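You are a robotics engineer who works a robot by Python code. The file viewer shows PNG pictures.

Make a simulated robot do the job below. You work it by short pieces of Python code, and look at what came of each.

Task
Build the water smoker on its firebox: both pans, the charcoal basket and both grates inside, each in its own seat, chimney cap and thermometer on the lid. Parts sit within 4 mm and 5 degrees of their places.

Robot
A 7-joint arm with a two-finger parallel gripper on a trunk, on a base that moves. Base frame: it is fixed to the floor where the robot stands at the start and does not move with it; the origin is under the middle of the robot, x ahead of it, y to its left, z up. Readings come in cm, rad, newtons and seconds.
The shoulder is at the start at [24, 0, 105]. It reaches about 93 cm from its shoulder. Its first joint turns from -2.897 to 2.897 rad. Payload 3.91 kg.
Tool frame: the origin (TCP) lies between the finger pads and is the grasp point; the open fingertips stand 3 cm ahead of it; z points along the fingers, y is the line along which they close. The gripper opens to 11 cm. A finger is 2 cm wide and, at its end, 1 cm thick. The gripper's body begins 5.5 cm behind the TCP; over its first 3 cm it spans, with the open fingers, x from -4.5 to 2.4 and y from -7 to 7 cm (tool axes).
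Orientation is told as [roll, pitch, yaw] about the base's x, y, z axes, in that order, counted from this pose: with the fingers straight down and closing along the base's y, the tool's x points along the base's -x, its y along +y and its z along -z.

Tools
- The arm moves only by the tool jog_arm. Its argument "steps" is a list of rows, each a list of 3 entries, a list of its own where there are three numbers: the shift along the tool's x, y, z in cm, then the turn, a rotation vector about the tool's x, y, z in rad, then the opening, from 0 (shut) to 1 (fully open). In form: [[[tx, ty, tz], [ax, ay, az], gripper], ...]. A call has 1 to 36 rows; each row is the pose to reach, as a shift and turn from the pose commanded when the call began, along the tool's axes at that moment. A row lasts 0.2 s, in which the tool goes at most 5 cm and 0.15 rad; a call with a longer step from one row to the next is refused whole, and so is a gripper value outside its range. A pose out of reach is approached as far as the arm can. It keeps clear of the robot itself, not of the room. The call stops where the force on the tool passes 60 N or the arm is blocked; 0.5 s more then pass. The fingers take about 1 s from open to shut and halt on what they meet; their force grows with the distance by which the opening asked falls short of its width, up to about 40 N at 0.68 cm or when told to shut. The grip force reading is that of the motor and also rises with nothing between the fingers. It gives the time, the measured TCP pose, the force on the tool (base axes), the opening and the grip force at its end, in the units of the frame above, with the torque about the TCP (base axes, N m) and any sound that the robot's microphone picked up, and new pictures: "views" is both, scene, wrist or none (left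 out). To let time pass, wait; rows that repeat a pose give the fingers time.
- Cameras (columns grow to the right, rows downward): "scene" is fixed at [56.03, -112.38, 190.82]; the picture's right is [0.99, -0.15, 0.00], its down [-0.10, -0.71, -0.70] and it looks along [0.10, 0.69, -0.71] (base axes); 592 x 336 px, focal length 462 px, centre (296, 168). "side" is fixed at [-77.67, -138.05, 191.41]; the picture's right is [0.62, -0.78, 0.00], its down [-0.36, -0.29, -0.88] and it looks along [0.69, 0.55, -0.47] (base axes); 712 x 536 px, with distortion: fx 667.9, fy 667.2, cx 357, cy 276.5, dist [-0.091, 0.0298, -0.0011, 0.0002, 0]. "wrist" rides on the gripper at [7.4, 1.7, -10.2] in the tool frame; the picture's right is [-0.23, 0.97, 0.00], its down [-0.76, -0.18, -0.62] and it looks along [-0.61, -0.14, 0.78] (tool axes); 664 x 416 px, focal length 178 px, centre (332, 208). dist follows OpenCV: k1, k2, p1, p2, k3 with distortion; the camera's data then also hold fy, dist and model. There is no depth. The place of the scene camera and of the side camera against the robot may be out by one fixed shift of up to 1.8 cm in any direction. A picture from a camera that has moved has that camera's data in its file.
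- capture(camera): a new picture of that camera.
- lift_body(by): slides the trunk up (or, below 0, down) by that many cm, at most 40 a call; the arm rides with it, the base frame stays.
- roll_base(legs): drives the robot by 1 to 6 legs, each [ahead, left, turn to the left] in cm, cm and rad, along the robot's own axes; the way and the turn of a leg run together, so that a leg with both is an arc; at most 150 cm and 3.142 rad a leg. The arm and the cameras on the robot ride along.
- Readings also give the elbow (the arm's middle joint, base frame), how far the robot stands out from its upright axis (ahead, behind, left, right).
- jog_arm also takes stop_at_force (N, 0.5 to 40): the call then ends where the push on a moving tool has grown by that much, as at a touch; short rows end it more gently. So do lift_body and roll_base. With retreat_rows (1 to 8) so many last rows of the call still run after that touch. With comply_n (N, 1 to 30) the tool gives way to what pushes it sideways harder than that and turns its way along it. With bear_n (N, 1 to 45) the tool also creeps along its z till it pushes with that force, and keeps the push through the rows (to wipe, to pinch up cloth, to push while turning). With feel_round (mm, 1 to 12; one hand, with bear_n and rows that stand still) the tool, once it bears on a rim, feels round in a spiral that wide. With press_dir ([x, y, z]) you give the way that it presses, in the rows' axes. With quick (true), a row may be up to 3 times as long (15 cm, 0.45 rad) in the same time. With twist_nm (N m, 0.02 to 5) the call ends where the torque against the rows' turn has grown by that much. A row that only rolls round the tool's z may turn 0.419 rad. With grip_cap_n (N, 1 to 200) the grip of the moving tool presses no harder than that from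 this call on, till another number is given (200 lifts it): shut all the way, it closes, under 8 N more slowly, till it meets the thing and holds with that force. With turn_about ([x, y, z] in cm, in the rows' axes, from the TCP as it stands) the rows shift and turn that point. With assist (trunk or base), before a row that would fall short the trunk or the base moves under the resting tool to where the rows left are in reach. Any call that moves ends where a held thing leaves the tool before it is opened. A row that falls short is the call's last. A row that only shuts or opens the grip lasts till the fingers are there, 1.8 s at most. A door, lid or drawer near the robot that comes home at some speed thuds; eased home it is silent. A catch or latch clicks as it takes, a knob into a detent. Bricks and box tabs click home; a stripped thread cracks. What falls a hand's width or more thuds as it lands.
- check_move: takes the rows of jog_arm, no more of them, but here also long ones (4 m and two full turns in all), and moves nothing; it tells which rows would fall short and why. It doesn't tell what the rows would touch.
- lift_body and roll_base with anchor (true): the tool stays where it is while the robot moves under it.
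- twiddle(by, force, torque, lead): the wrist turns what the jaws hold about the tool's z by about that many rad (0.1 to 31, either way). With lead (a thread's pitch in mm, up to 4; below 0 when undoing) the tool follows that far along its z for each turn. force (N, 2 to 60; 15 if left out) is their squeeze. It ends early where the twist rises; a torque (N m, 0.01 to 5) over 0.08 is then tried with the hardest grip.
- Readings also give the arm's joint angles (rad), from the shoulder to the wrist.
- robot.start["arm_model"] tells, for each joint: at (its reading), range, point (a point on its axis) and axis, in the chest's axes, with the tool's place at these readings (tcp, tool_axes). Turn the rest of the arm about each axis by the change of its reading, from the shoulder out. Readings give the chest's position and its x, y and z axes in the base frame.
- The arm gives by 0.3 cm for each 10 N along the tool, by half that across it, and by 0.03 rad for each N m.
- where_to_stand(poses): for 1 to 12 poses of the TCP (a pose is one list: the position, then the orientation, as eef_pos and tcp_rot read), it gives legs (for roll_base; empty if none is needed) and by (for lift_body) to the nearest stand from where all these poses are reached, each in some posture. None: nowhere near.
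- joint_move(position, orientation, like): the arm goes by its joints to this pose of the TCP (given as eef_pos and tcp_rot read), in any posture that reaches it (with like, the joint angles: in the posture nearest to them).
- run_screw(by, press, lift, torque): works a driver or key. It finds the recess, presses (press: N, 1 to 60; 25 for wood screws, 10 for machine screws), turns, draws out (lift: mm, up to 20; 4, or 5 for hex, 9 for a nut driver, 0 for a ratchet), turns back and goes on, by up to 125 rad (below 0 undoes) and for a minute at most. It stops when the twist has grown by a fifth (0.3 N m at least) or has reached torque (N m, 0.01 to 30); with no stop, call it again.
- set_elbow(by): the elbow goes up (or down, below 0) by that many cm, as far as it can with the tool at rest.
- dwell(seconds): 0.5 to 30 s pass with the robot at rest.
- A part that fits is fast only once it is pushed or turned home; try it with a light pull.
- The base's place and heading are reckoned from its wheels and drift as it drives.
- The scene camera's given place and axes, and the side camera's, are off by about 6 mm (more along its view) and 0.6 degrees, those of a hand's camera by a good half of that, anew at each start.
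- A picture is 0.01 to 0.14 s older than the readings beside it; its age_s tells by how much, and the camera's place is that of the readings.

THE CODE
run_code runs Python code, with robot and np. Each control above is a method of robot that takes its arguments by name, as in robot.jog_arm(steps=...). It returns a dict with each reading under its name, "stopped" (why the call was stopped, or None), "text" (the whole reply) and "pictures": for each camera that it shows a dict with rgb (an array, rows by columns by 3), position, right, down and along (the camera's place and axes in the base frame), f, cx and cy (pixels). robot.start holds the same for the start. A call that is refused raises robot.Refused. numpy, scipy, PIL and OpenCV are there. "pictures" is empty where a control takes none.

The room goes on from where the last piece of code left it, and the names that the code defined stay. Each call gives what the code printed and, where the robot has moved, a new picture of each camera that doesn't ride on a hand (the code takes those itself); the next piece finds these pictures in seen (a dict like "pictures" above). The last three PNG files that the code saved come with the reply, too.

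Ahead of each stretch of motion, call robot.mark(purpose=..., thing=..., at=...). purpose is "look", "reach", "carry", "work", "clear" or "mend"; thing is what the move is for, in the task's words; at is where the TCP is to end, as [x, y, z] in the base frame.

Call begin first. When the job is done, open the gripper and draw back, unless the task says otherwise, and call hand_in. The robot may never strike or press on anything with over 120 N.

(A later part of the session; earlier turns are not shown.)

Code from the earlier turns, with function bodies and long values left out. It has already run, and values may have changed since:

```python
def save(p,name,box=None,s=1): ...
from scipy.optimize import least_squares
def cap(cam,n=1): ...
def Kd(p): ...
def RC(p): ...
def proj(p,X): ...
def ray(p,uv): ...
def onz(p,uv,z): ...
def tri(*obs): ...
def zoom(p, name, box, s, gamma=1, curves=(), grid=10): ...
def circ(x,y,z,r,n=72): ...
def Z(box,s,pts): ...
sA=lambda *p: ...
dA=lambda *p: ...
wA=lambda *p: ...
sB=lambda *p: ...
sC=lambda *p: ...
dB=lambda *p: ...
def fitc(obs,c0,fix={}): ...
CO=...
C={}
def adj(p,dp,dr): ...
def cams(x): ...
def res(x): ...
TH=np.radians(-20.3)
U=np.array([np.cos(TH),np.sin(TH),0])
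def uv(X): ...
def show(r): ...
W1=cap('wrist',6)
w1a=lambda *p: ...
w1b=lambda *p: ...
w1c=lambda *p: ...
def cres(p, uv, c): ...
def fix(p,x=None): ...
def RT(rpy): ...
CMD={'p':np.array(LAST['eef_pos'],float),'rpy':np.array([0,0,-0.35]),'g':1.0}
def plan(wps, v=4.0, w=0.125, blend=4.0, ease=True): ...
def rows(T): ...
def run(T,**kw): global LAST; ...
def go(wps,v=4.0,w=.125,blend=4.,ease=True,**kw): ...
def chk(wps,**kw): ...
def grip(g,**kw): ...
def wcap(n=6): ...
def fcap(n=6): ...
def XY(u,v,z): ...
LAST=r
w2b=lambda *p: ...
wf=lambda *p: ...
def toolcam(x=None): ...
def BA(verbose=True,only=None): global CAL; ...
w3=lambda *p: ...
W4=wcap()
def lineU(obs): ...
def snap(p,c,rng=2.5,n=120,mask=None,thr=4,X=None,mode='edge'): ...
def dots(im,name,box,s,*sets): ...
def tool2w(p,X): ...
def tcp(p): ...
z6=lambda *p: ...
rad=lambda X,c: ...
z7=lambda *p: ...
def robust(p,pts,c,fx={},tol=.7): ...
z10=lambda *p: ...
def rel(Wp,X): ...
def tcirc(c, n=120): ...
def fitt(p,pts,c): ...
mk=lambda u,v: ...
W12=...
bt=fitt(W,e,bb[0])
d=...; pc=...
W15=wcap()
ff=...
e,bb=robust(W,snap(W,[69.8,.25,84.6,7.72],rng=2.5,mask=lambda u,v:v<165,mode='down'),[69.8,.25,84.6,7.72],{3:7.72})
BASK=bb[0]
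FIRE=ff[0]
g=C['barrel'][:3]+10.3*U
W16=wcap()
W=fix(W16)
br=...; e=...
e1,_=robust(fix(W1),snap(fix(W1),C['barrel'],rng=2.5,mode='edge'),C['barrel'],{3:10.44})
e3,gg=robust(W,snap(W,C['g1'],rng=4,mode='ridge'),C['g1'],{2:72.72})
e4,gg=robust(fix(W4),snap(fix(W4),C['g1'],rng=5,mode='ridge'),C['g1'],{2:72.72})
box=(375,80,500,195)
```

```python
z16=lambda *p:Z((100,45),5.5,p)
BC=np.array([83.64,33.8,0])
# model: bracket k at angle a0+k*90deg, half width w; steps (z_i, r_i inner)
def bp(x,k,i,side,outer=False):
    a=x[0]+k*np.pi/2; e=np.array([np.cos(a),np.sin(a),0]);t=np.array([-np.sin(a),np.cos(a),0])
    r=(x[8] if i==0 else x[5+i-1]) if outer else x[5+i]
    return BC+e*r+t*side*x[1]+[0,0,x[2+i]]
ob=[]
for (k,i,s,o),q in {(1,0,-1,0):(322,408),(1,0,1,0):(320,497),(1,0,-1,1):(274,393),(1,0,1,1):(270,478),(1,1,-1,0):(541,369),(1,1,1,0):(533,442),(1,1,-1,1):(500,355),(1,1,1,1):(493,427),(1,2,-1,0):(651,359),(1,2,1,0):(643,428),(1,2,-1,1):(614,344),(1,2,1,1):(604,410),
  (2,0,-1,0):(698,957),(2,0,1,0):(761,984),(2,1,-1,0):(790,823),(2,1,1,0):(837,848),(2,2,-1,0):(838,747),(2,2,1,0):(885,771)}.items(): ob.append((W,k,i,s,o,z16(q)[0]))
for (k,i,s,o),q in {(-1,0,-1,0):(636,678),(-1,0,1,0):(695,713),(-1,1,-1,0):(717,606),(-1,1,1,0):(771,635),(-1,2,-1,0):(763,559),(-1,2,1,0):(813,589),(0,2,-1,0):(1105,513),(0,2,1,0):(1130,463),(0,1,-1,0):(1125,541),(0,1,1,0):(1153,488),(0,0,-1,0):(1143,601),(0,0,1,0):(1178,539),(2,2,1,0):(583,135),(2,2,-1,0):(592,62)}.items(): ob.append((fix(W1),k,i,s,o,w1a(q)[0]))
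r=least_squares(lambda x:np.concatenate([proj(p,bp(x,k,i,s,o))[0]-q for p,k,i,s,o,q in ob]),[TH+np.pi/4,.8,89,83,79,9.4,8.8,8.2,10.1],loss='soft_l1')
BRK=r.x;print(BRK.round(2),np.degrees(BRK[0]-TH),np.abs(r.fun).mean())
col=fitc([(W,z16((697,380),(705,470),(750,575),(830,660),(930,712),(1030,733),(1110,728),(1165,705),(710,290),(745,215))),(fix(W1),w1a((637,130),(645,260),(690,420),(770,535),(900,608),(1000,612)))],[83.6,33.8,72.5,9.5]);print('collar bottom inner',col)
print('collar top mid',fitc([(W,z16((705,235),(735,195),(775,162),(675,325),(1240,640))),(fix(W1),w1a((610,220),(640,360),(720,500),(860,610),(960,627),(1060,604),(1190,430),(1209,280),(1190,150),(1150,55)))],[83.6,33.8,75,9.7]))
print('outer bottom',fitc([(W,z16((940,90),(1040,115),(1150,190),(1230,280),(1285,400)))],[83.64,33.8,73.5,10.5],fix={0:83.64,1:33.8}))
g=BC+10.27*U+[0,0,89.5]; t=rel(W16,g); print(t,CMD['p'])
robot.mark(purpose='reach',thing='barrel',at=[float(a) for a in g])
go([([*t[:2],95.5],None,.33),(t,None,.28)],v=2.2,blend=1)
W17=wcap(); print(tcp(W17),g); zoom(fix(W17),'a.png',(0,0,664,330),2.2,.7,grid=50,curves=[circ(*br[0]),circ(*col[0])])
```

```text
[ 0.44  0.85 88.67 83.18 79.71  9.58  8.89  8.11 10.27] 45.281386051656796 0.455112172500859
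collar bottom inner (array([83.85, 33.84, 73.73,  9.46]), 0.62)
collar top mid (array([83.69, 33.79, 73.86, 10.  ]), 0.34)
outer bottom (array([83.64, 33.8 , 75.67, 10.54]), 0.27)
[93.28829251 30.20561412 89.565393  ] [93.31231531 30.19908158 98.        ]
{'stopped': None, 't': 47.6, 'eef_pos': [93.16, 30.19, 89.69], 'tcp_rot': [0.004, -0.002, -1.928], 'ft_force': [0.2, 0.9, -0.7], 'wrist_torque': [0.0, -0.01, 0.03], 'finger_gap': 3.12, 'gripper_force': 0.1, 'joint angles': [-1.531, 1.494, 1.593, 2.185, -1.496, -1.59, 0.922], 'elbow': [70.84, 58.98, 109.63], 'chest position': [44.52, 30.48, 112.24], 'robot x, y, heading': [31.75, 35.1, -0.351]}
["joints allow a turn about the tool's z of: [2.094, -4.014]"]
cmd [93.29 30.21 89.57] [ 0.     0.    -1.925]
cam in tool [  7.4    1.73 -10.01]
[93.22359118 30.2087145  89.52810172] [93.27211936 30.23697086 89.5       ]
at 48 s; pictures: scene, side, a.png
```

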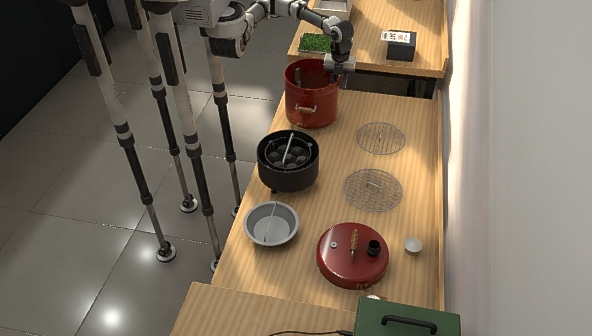

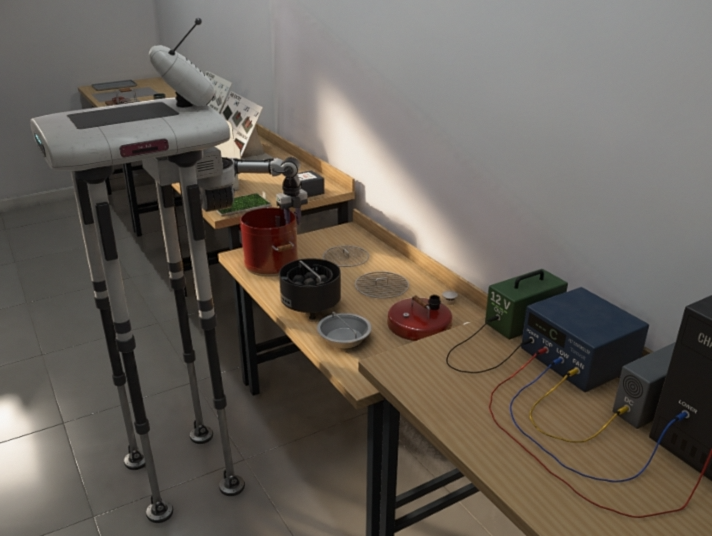

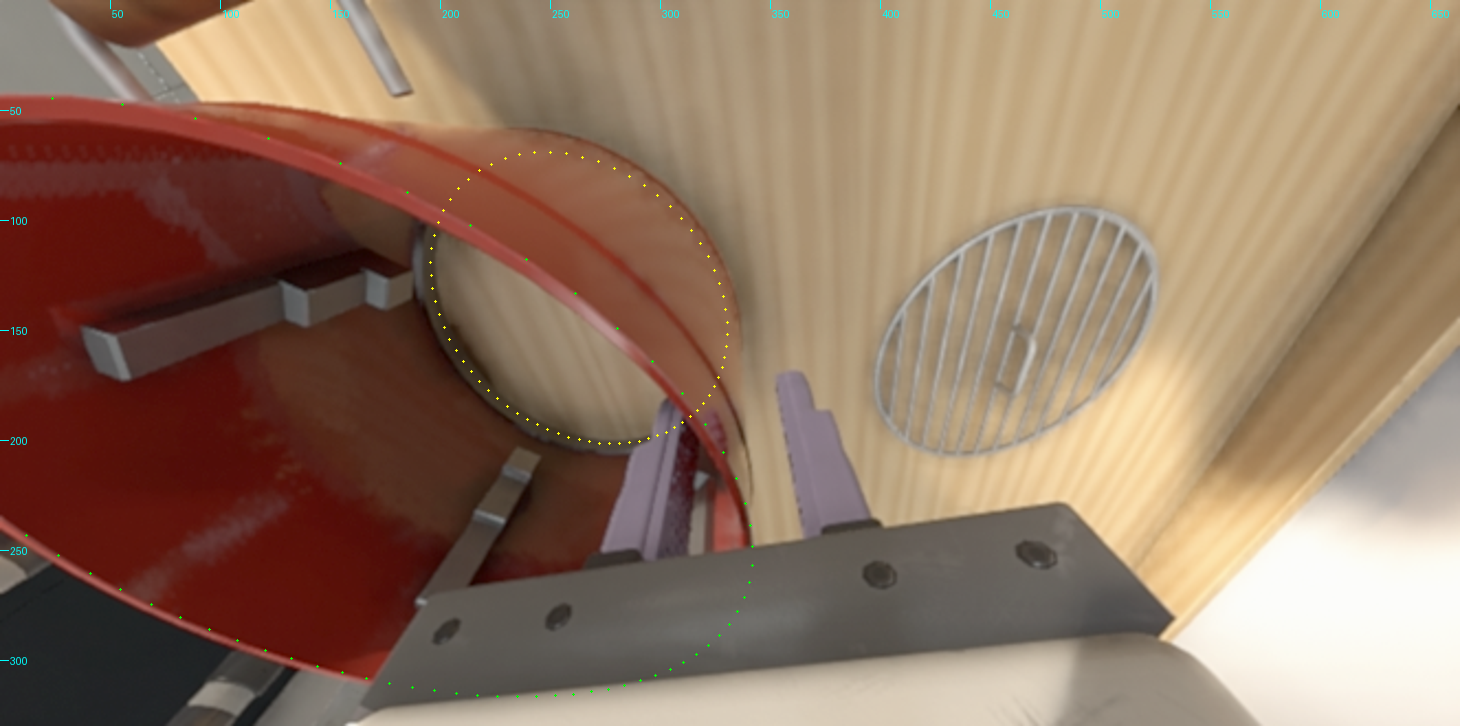

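```python
grip(0)
W18=wcap()
robot.mark(purpose='carry',thing='barrel',at=[79.4,-3.3,102.])
go([(CMD['p']+[0,0,4],None,None)],v=1.2)
W19=wcap(); print(tcp(W18),tcp(W19))
def carry(X,Wa,Wb): return (np.atleast_2d(X)-tcp(Wa))@RT(Wa['rot'])@RT(Wb['rot']).T+tcp(Wb)
zoom(fix(W18),'a.png',(0,0,400,330),3,.7,grid=50,curves=[circ(*br[0]),circ(*col[0])])
zoom(fix(W19),'b.png',(0,0,400,330),3,.7,grid=50,curves=[carry(circ(*br[0]),W18,W19),carry(circ(*col[0]),W18,W19)])
```

```text
{'stopped': None, 't': 48.5, 'eef_pos': [93.17, 30.17, 89.69], 'tcp_rot': [0.002, 0.005, -1.934], 'ft_force': [1.3, -0.2, 0.7], 'wrist_torque': [0.11, 0.34, -0.23], 'finger_gap': 0.33, 'gripper_force': 40.1, 'joint angles': [-1.524, 1.497, 1.595, 2.185, -1.494, -1.595, 0.923], 'elbow': [71.28, 58.99, 109.68], 'chest position': [44.52, 30.48, 112.24], 'robot x, y, heading': [31.75, 35.1, -0.351]}
['mean force: [0.23, 0.15, -0.02]', "joints allow a turn about the tool's z of: [2.094, -4.014]"]
cmd [93.29 30.21 89.57] [ 0.     0.    -1.925]
cam in tool [  7.41   1.87 -10.03]
{'stopped': None, 't': 51.0, 'eef_pos': [93.18, 30.25, 93.45], 'tcp_rot': [0.007, -0.001, -1.927], 'ft_force': [-0.4, 0.1, -11.5], 'wrist_torque': [-0.39, -1.1, 0.01], 'finger_gap': 0.33, 'gripper_force': 40.1, 'joint angles': [-1.525, 1.534, 1.497, 2.194, -1.581, -1.646, 0.911], 'elbow': [70.79, 59.02, 111.35], 'chest position': [44.56, 30.48, 112.23], 'robot x, y, heading': [31.75, 35.1, -0.351]}
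["joints allow a turn about the tool's z of: [2.094, -3.84]"]
cmd [93.29 30.21 93.57] [ 0.     0.    -1.925]
cam in tool [  7.17   1.65 -10.22]
[93.36192512 30.14740256 89.54998766] [93.0820981  30.08347525 93.49585435]
at 51 s; pictures: scene, side, a.png, b.png
```

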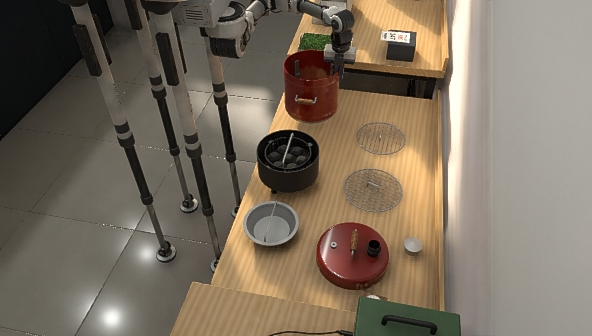

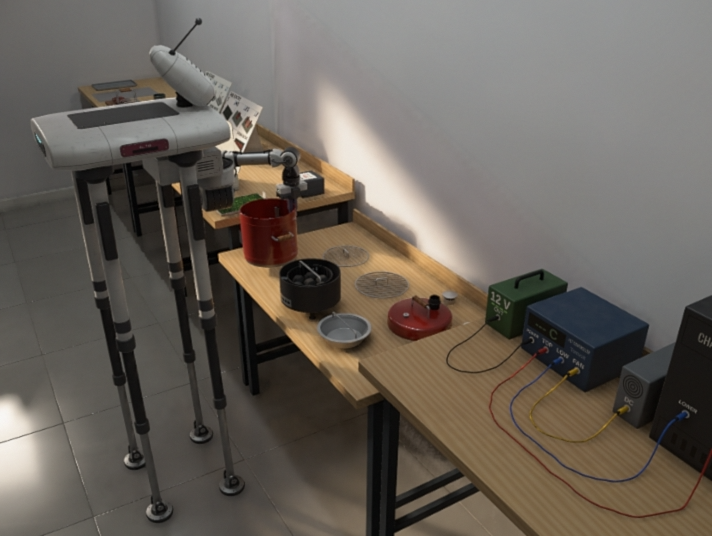

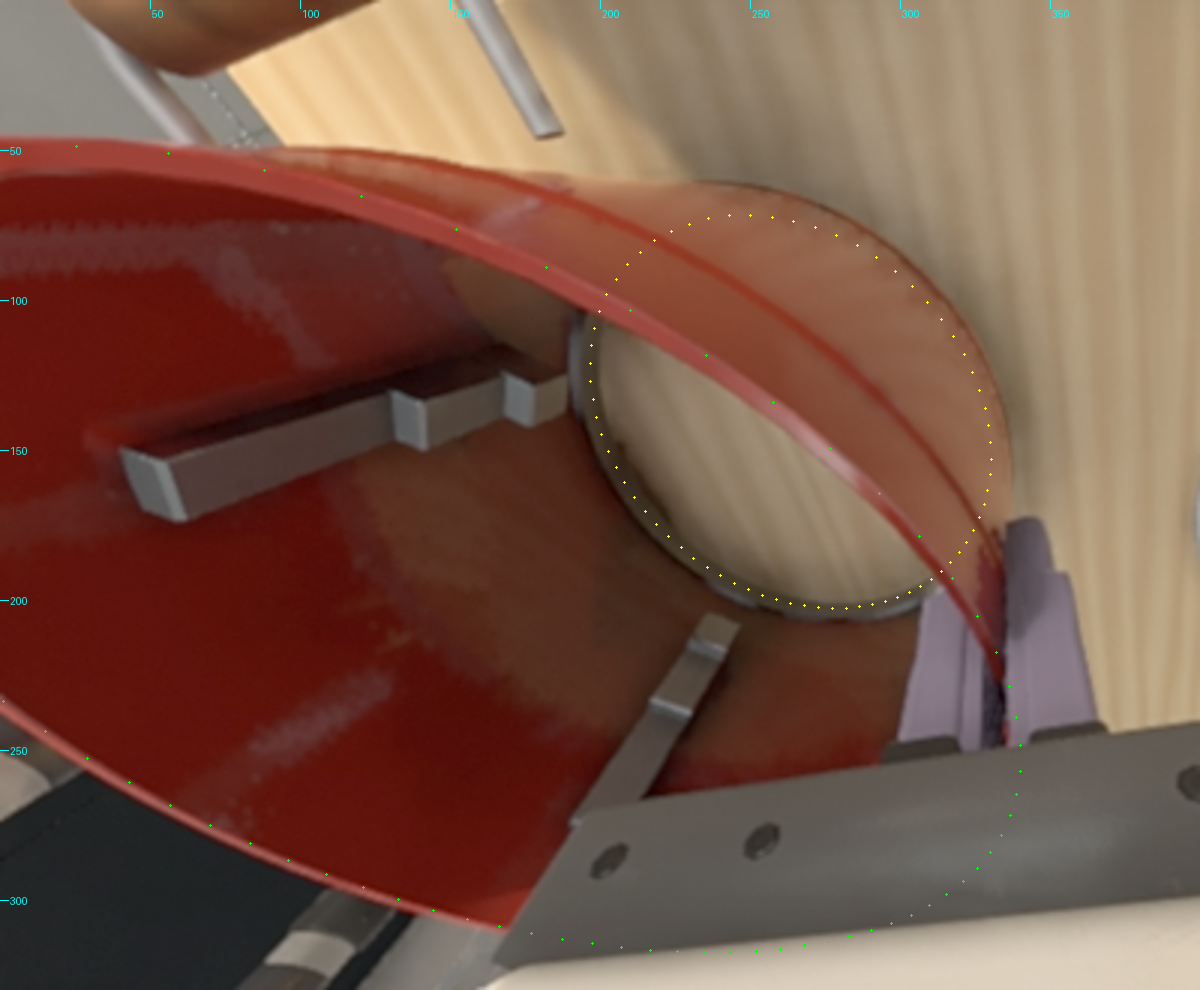

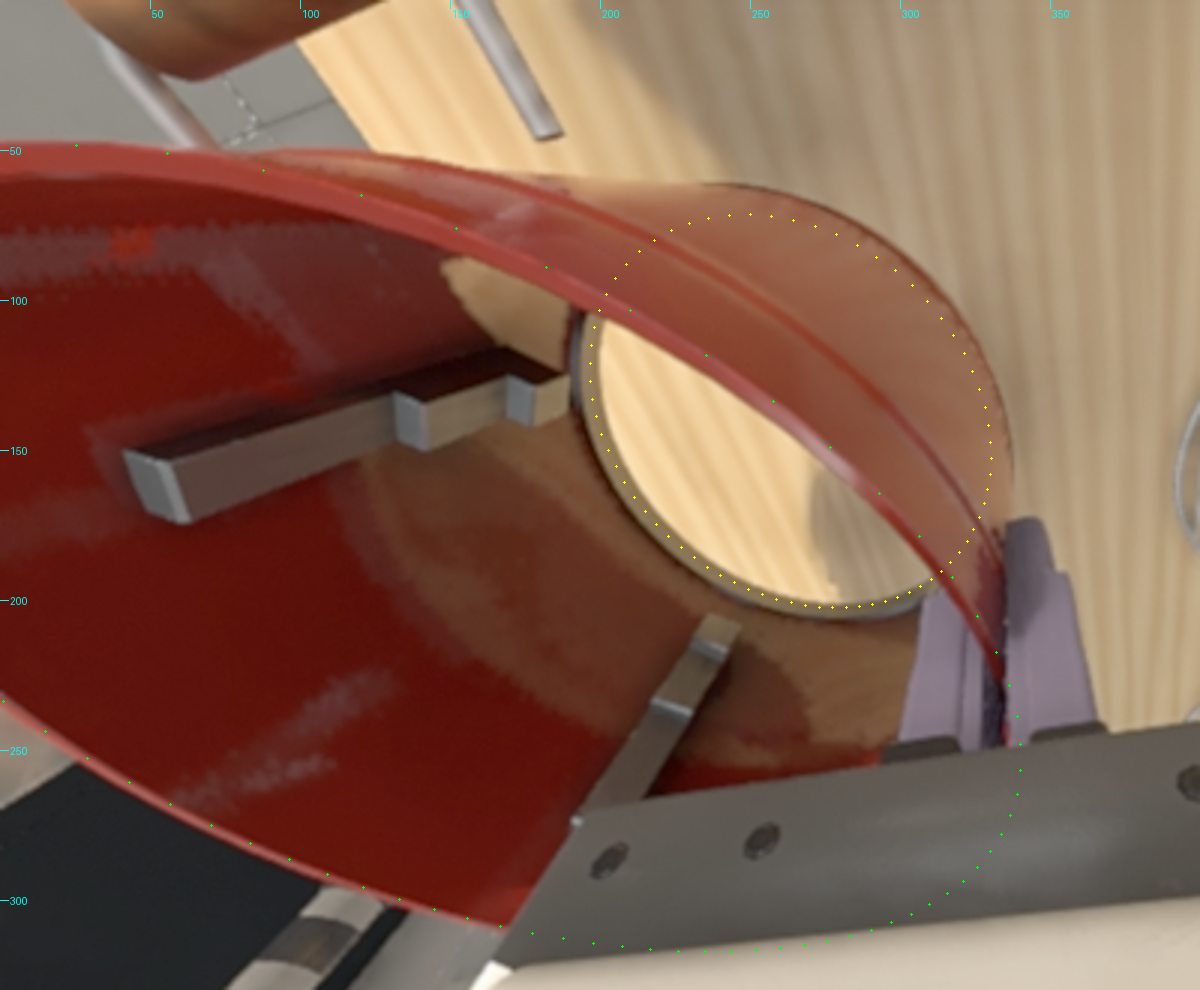

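```python
print(LAST['trunk travel left (down, up)'])
z0=LAST['eef_pos'][2]
r=robot.lift_body(by=4.2); LAST=r; show(r); CMD['p'][2]+=4.2
FC=np.array([69.72,.3]); xy=CMD['p'][:2]+FC-BC[:2]
wp=[([*CMD['p'][:2],107],None,None),([*xy,107],None,None),([*xy,104.4],None,None)]
chk(wp)
go(wp,v=2.6,blend=[6,2.5])
W20=wcap(); print(tcp(W20)); S20,D20=fcap()
cv=[carry(circ(*br[0]),W18,W20),carry(circ(83.64,33.8,72.5,9.5),W18,W20),circ(*FIRE),circ(*BASK)]
zoom(fix(W20),'a.png',(160,40,360,230),6,.6,curves=cv)
zoom(fix(S20),'b.png',(245,75,335,195),9,.7)
zoom(fix(D20),'c.png',(265,200,355,320),9,.7)
```

```text
[-63.7, 4.6]
{'stopped': None, 't': 52.2, 'eef_pos': [93.05, 30.3, 97.71], 'tcp_rot': [0.0, -0.006, -1.928], 'ft_force': [-0.1, 1.1, -11.7], 'wrist_torque': [-0.4, -1.06, -0.05], 'finger_gap': 0.33, 'gripper_force': 40.4, 'joint angles': [-1.527, 1.518, 1.508, 2.19, -1.567, -1.648, 0.915], 'elbow': [70.94, 59.17, 115.21], 'chest position': [44.59, 30.49, 116.96], 'robot x, y, heading': [31.75, 35.1, -0.351]}
14 every row is in reach
{'stopped': None, 't': 57.3, 'eef_pos': [79.29, -3.19, 104.34], 'tcp_rot': [-0.001, 0.001, -1.931], 'ft_force': [-0.3, 0.1, -11.7], 'wrist_torque': [-0.38, -1.12, 0.02], 'finger_gap': 0.33, 'gripper_force': 40.0, 'joint angles': [-0.586, 1.836, 1.484, 2.159, -1.841, -1.494, 0.003], 'elbow': [88.75, 31.74, 126.68], 'chest position': [44.66, 30.44, 116.98], 'robot x, y, heading': [31.75, 35.1, -0.351]}
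["joints allow a turn about the tool's z of: [2.967, -2.967]"]
cmd [ 79.37  -3.29 104.4 ] [ 0.     0.    -1.925]
cam in tool [  7.2    1.74 -10.09]
[ 79.28774138  -3.36242799 104.26433017]
at 57 s; pictures: scene, side, a.png, b.png, c.png
```

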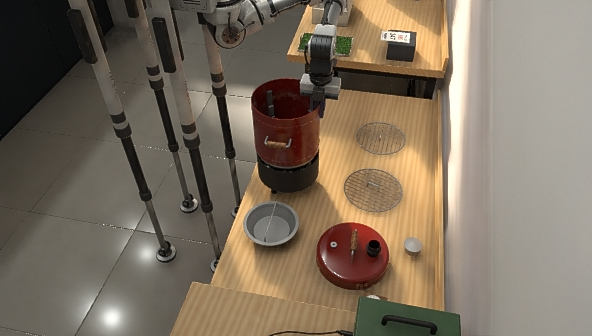

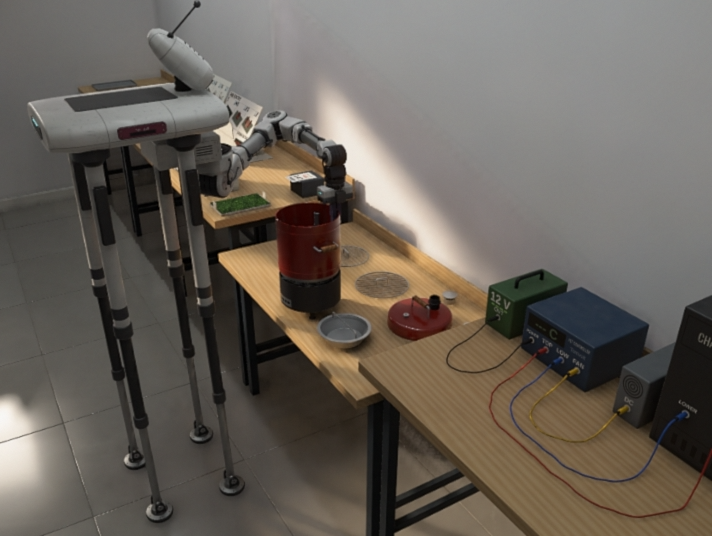

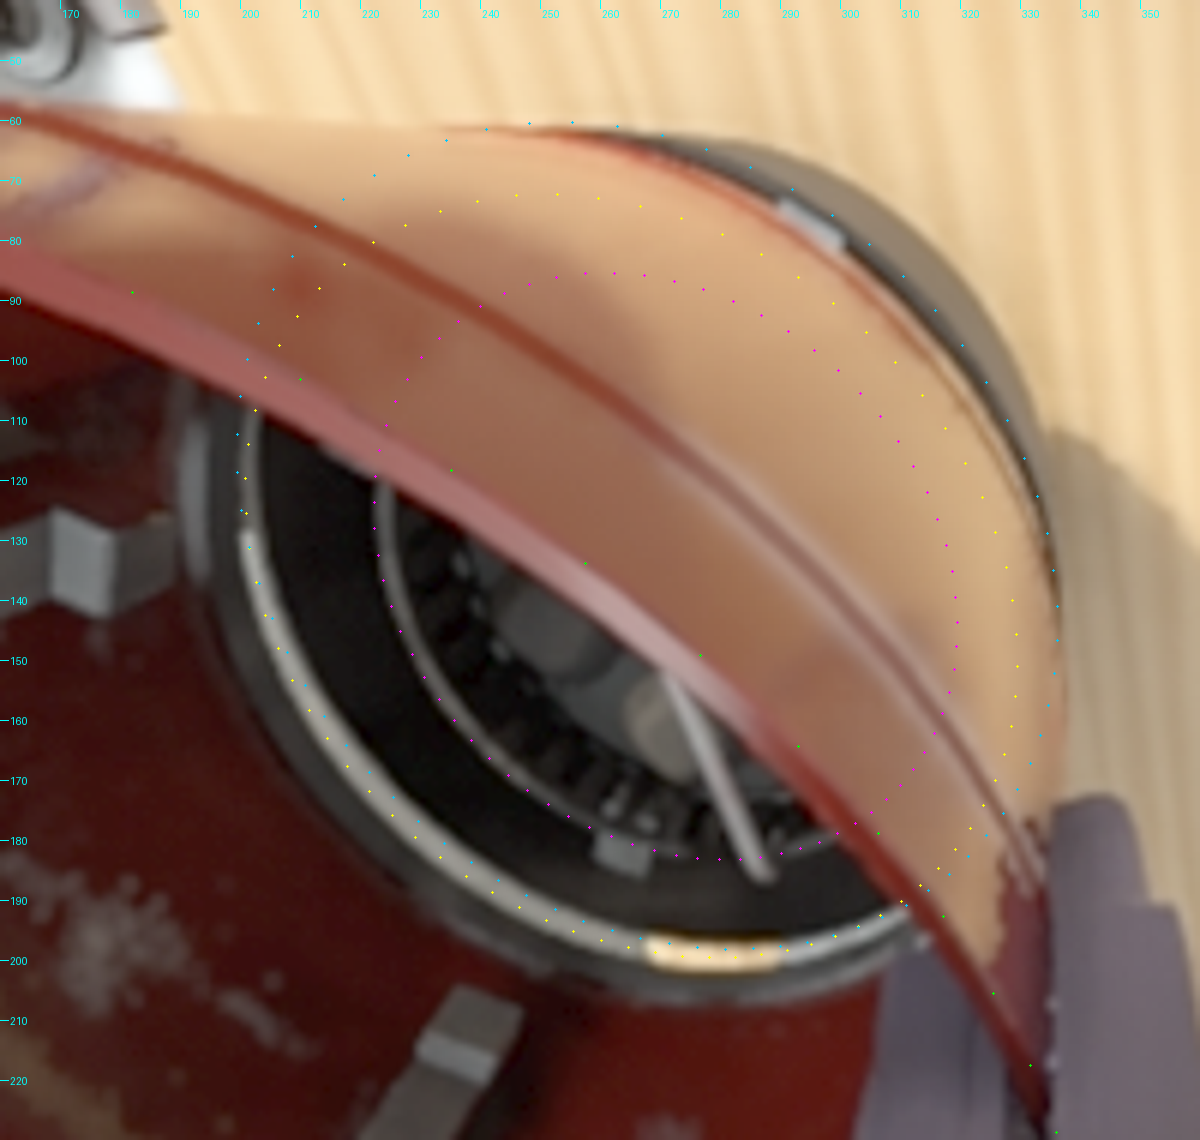

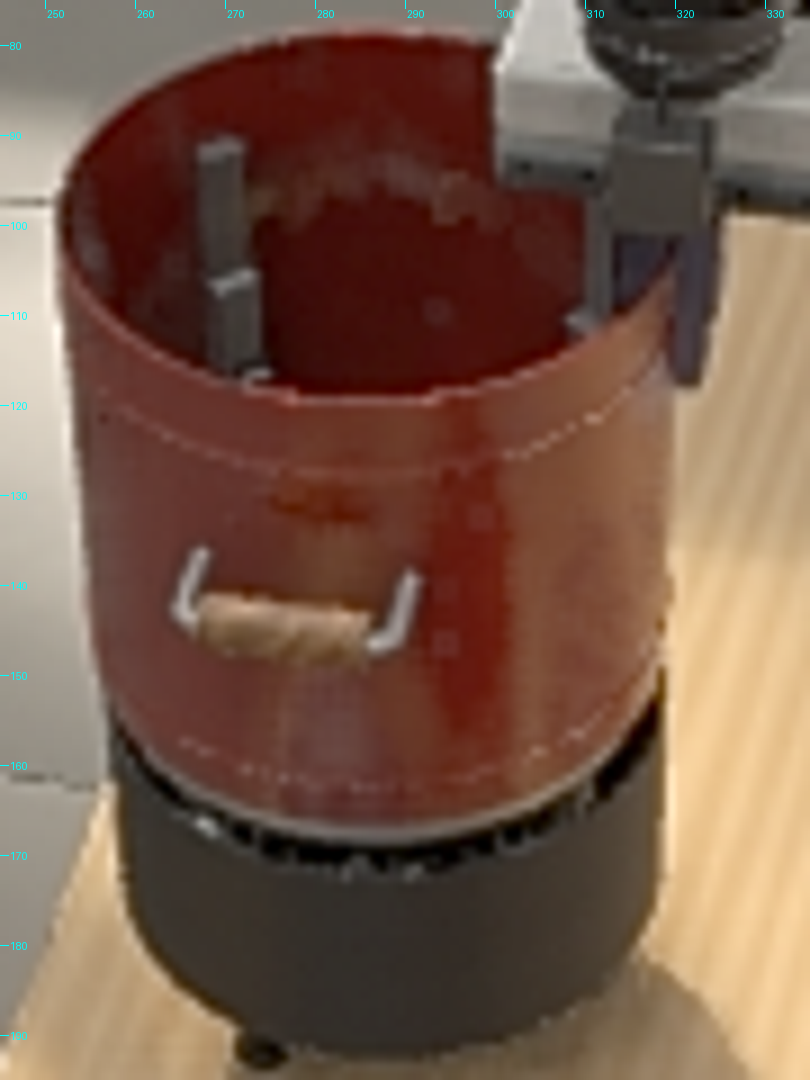

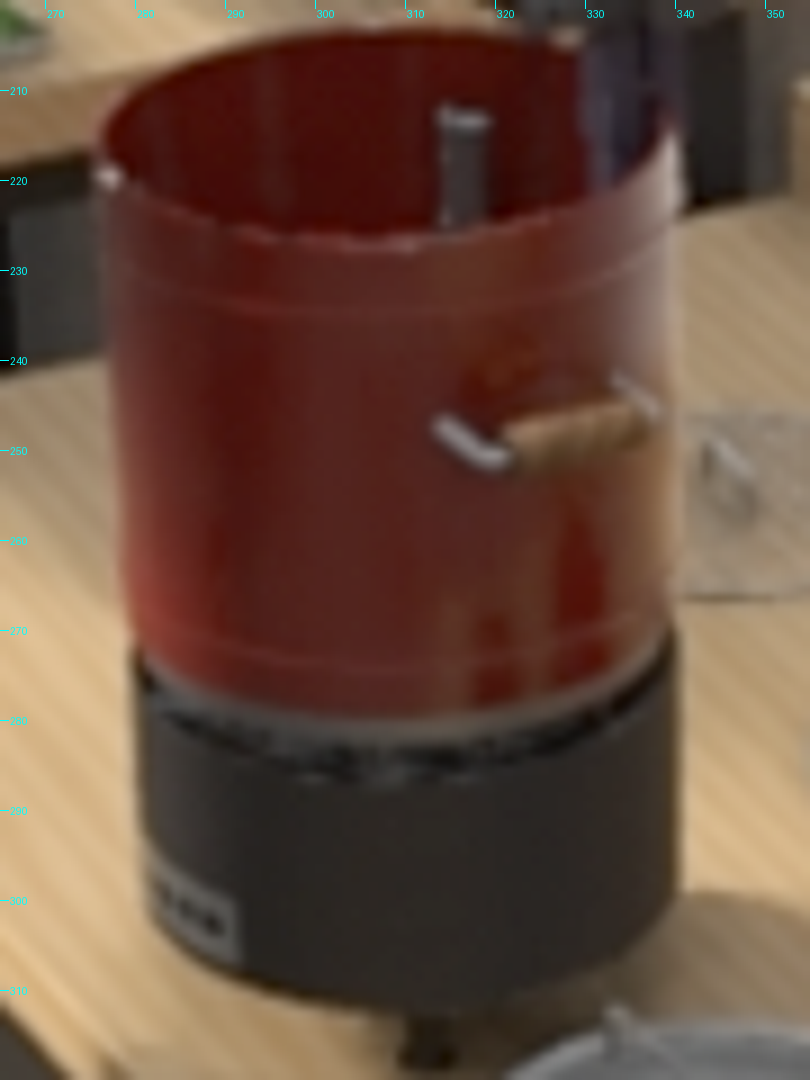

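```python
mcol=lambda u,v:(v>112 and u<215) or (v>165 and u<280) or (v>190 and u<304)
e16=snap(fix(W16),[83.64,33.8,72.5,9.5],rng=2.5,mask=lambda u,v:(v>85 and u<235) or (v>150 and u<290) or(v>172 and u<311),mode='down')
print('W16',robust(fix(W16),e16,[83.64,33.8,72.5,9.5],{2:72.5})[1],robust(fix(W16),e16,[83.64,33.8,72.5,9.5],{0:83.64,1:33.8,2:72.5})[1])
e17=snap(fix(W17),[83.64,33.8,72.5,9.5],rng=2.5,mask=mcol,mode='down')
print('W17',robust(fix(W17),e17,[83.64,33.8,72.5,9.5],{2:72.5})[1],robust(fix(W17),e17,[83.64,33.8,72.5,9.5],{0:83.64,1:33.8,2:72.5})[1])
W=fix(W20); c0=carry([83.64,33.8,72.5],W18,W20)[0]; print('pred',c0,carry(br[0][:3],W18,W20))
z20=lambda *p:Z((160,40),6,p)
ec=snap(W,[*c0,9.55],rng=2.2,mask=lambda u,v:mcol(u,v) and v>131,mode='down')
for R_ in(9.5,9.6,9.7): print('collar',robust(W,ec,[*c0,R_],{2:c0[2],3:R_})[1])
print('collar free r',robust(W,ec,[*c0,9.6],{2:c0[2]})[1])
ef=snap(W,FIRE,rng=2.2,mask=lambda u,v:mcol(u,v) and v>131,mode='up'); ef2=z20((700,146),(800,187),(900,268),(980,362),(1030,458))
print('fire',robust(W,ef,FIRE,{2:85.82,3:10.42})[1],fitc([(W,ef),(W,ef2)],FIRE,fix={2:85.82}))
eb=snap(W,BASK,rng=2,mask=lambda u,v:(v>123 and u<240) or (v>168 and u<257),mode='down'); print('bask',robust(W,eb,BASK,{2:84.8,3:7.72})[1],BASK,FIRE)
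# outer bead near the bottom, before and now
mo=lambda u,v:u>250 and v<150 and v<u-180
eo=snap(fix(W17),[83.64,33.8,75.67,10.54],rng=2.5,mask=mo,mode='up'); o17=robust(fix(W17),eo,[83.64,33.8,75.67,10.54],{2:75.67,3:10.54})[1];print(o17)
zz=carry([83.64,33.8,75.67],W18,W19)[0]; eo=snap(fix(W19),[*zz,10.54],rng=2.5,mask=mo,mode='up'); o19=robust(fix(W19),eo,[*zz,10.54],{2:zz[2],3:10.54})[1];print(o19,carry(o19[0][:3],W19,W20))
top=carry(br[0][:3],W18,W20)[0]
et=snap(W,[*top,10.44],rng=5,n=240,mask=lambda u,v:(u<70 and v<100) or (u<160 and v>200),mode='edge'); print('top',robust(W,et,[*top,10.44],{3:10.44})[1])
et=snap(fix(W17),br[0],rng=5,n=240,mask=lambda u,v:(u<70 and v<100) or (u<160 and v>200),mode='edge'); print('top17',robust(fix(W17),et,br[0],{3:10.44})[1])
box=(160,40,360,230); dots(zoom(W,'a.png',box,6,.6),'a.png',box,6,ec,ef,eb)
```

```text
W16 (array([83.67, 33.74, 72.5 ,  9.77]), 0.16) (array([83.64, 33.8 , 72.5 ,  9.74]), 0.28)
W17 (array([83.67, 33.76, 72.5 ,  9.81]), 0.16) (array([83.64, 33.8 , 72.5 ,  9.78]), 0.22)
pred [69.48303086  0.21514693 87.24587006] [[ 69.55628036   0.26813685 106.98566556]]
collar (array([ 6.915e+01, -8.000e-02,  8.725e+01,  9.500e+00]), 0.3)
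collar (array([ 6.925e+01, -2.000e-02,  8.725e+01,  9.600e+00]), 0.25)
collar (array([6.937e+01, 1.000e-02, 8.725e+01, 9.700e+00]), 0.15)
collar free r (array([6.948e+01, 3.000e-02, 8.725e+01, 9.790e+00]), 0.11)
fire (array([69.92,  0.3 , 85.82, 10.42]), 0.18) (array([69.87,  0.28, 85.82, 10.37]), 0.16)
bask (array([69.67,  0.32, 84.8 ,  7.72]), 0.09) [69.73  0.42 84.84  7.72] [69.69  0.34 85.82 10.44]
(array([83.67, 33.75, 75.67, 10.54]), 0.17)
(array([83.5 , 33.49, 79.56, 10.54]), 0.24) [[69.62511345  0.14758503 90.40999939]]
top (array([ 69.2 ,   0.59, 106.93,  10.44]), 0.31)
top17 (array([83.94, 33.6 , 92.56, 10.44]), 0.17)
at 57 s; pictures: a.png
```

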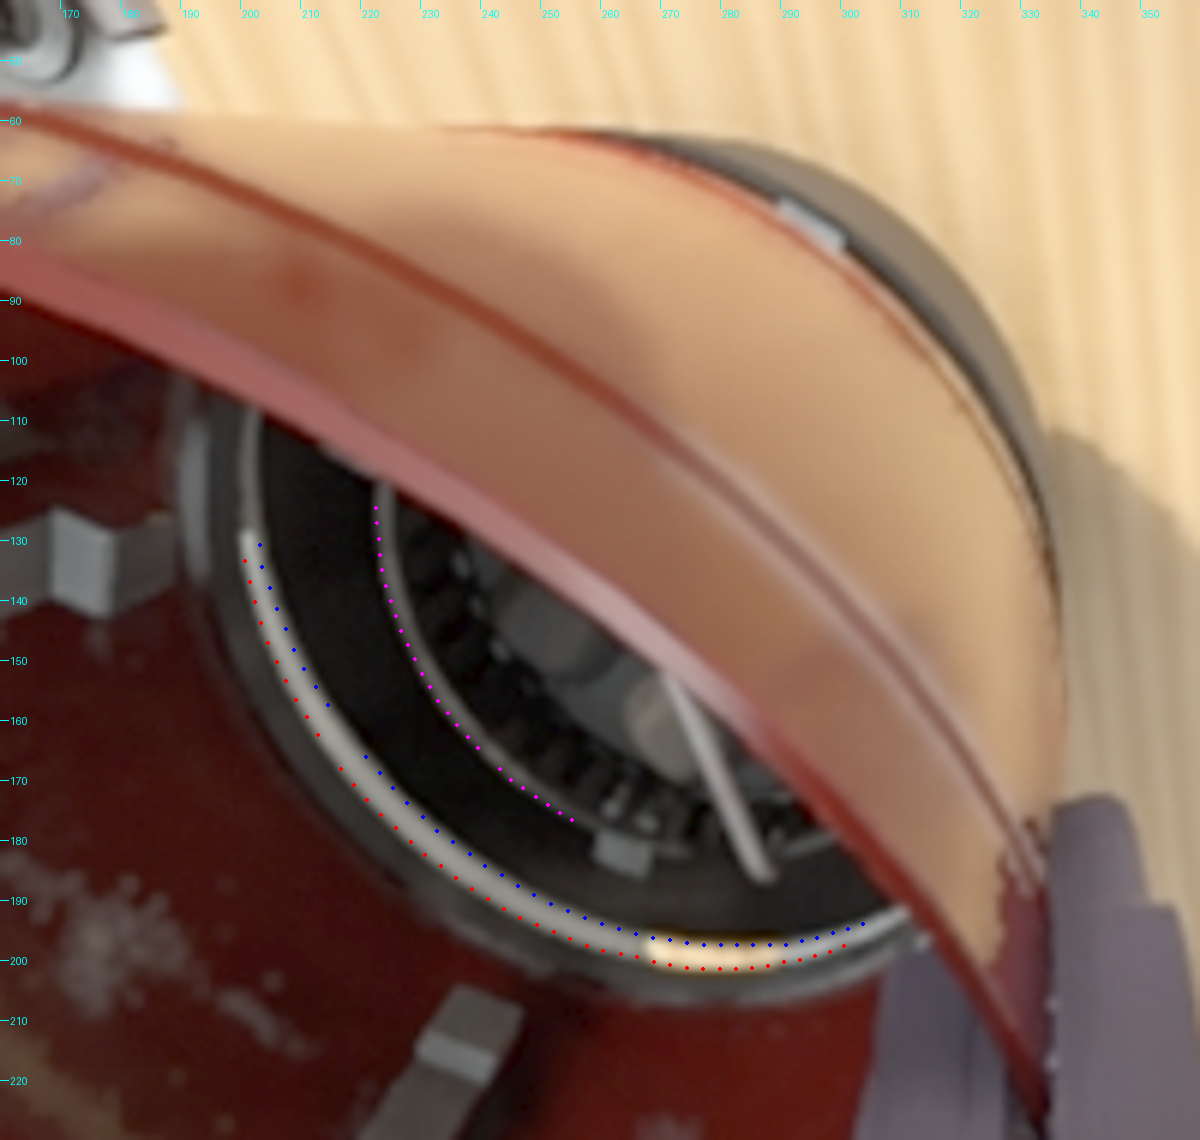

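```python
xy=CMD['p'][:2]+[.2,.14]
robot.mark(purpose='carry',thing='barrel',at=[79.5,-3.2,101.9])
go([([*xy,103.8],None,None),([*xy,101.0],None,None)],v=.3,blend=.3,stop_at_force=13)
W21=wcap(); print(tcp(W21)); S21,D21=fcap()
zoom(fix(W21),'a.png',(160,40,360,230),6,.6,curves=[circ(*FIRE),circ(*BASK)])
zoom(fix(S21),'b.png',(245,75,335,195),9,.7)
zoom(fix(D21),'c.png',(265,200,355,320),9,.7)
```

```text
RESYNC
{'stopped': "stopped in row 14: the force on the tool changed by as much as was asked; the commanded pose now lies on the row's line, as far along as the tool got", 't': 60.5, 'eef_pos': [79.42, -3.06, 101.85], 'tcp_rot': [-0.001, 0.001, -1.929], 'ft_force': [-0.6, 0.3, -12.6], 'wrist_torque': [-0.39, -1.09, -0.02], 'finger_gap': 0.33, 'gripper_force': 39.9, 'joint angles': [-0.583, 1.798, 1.534, 2.169, -1.78, -1.473, -0.002], 'elbow': [88.95, 31.78, 125.32], 'chest position': [44.64, 30.45, 116.97], 'robot x, y, heading': [31.75, 35.1, -0.351]}
["joints allow a turn about the tool's z of: [2.967, -2.967]", "stopped in row 14: the force on the tool changed by as much as was asked; the commanded pose now lies on the row's line, as far along as the tool got"]
cmd [ 79.42  -3.06 101.85] [ 0.     0.    -1.925]
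cam in tool [  7.17   1.85 -10.13]
[ 79.51031457  -3.30075994 101.81433017]
at 61 s; pictures: scene, side, a.png, b.png, c.png
```

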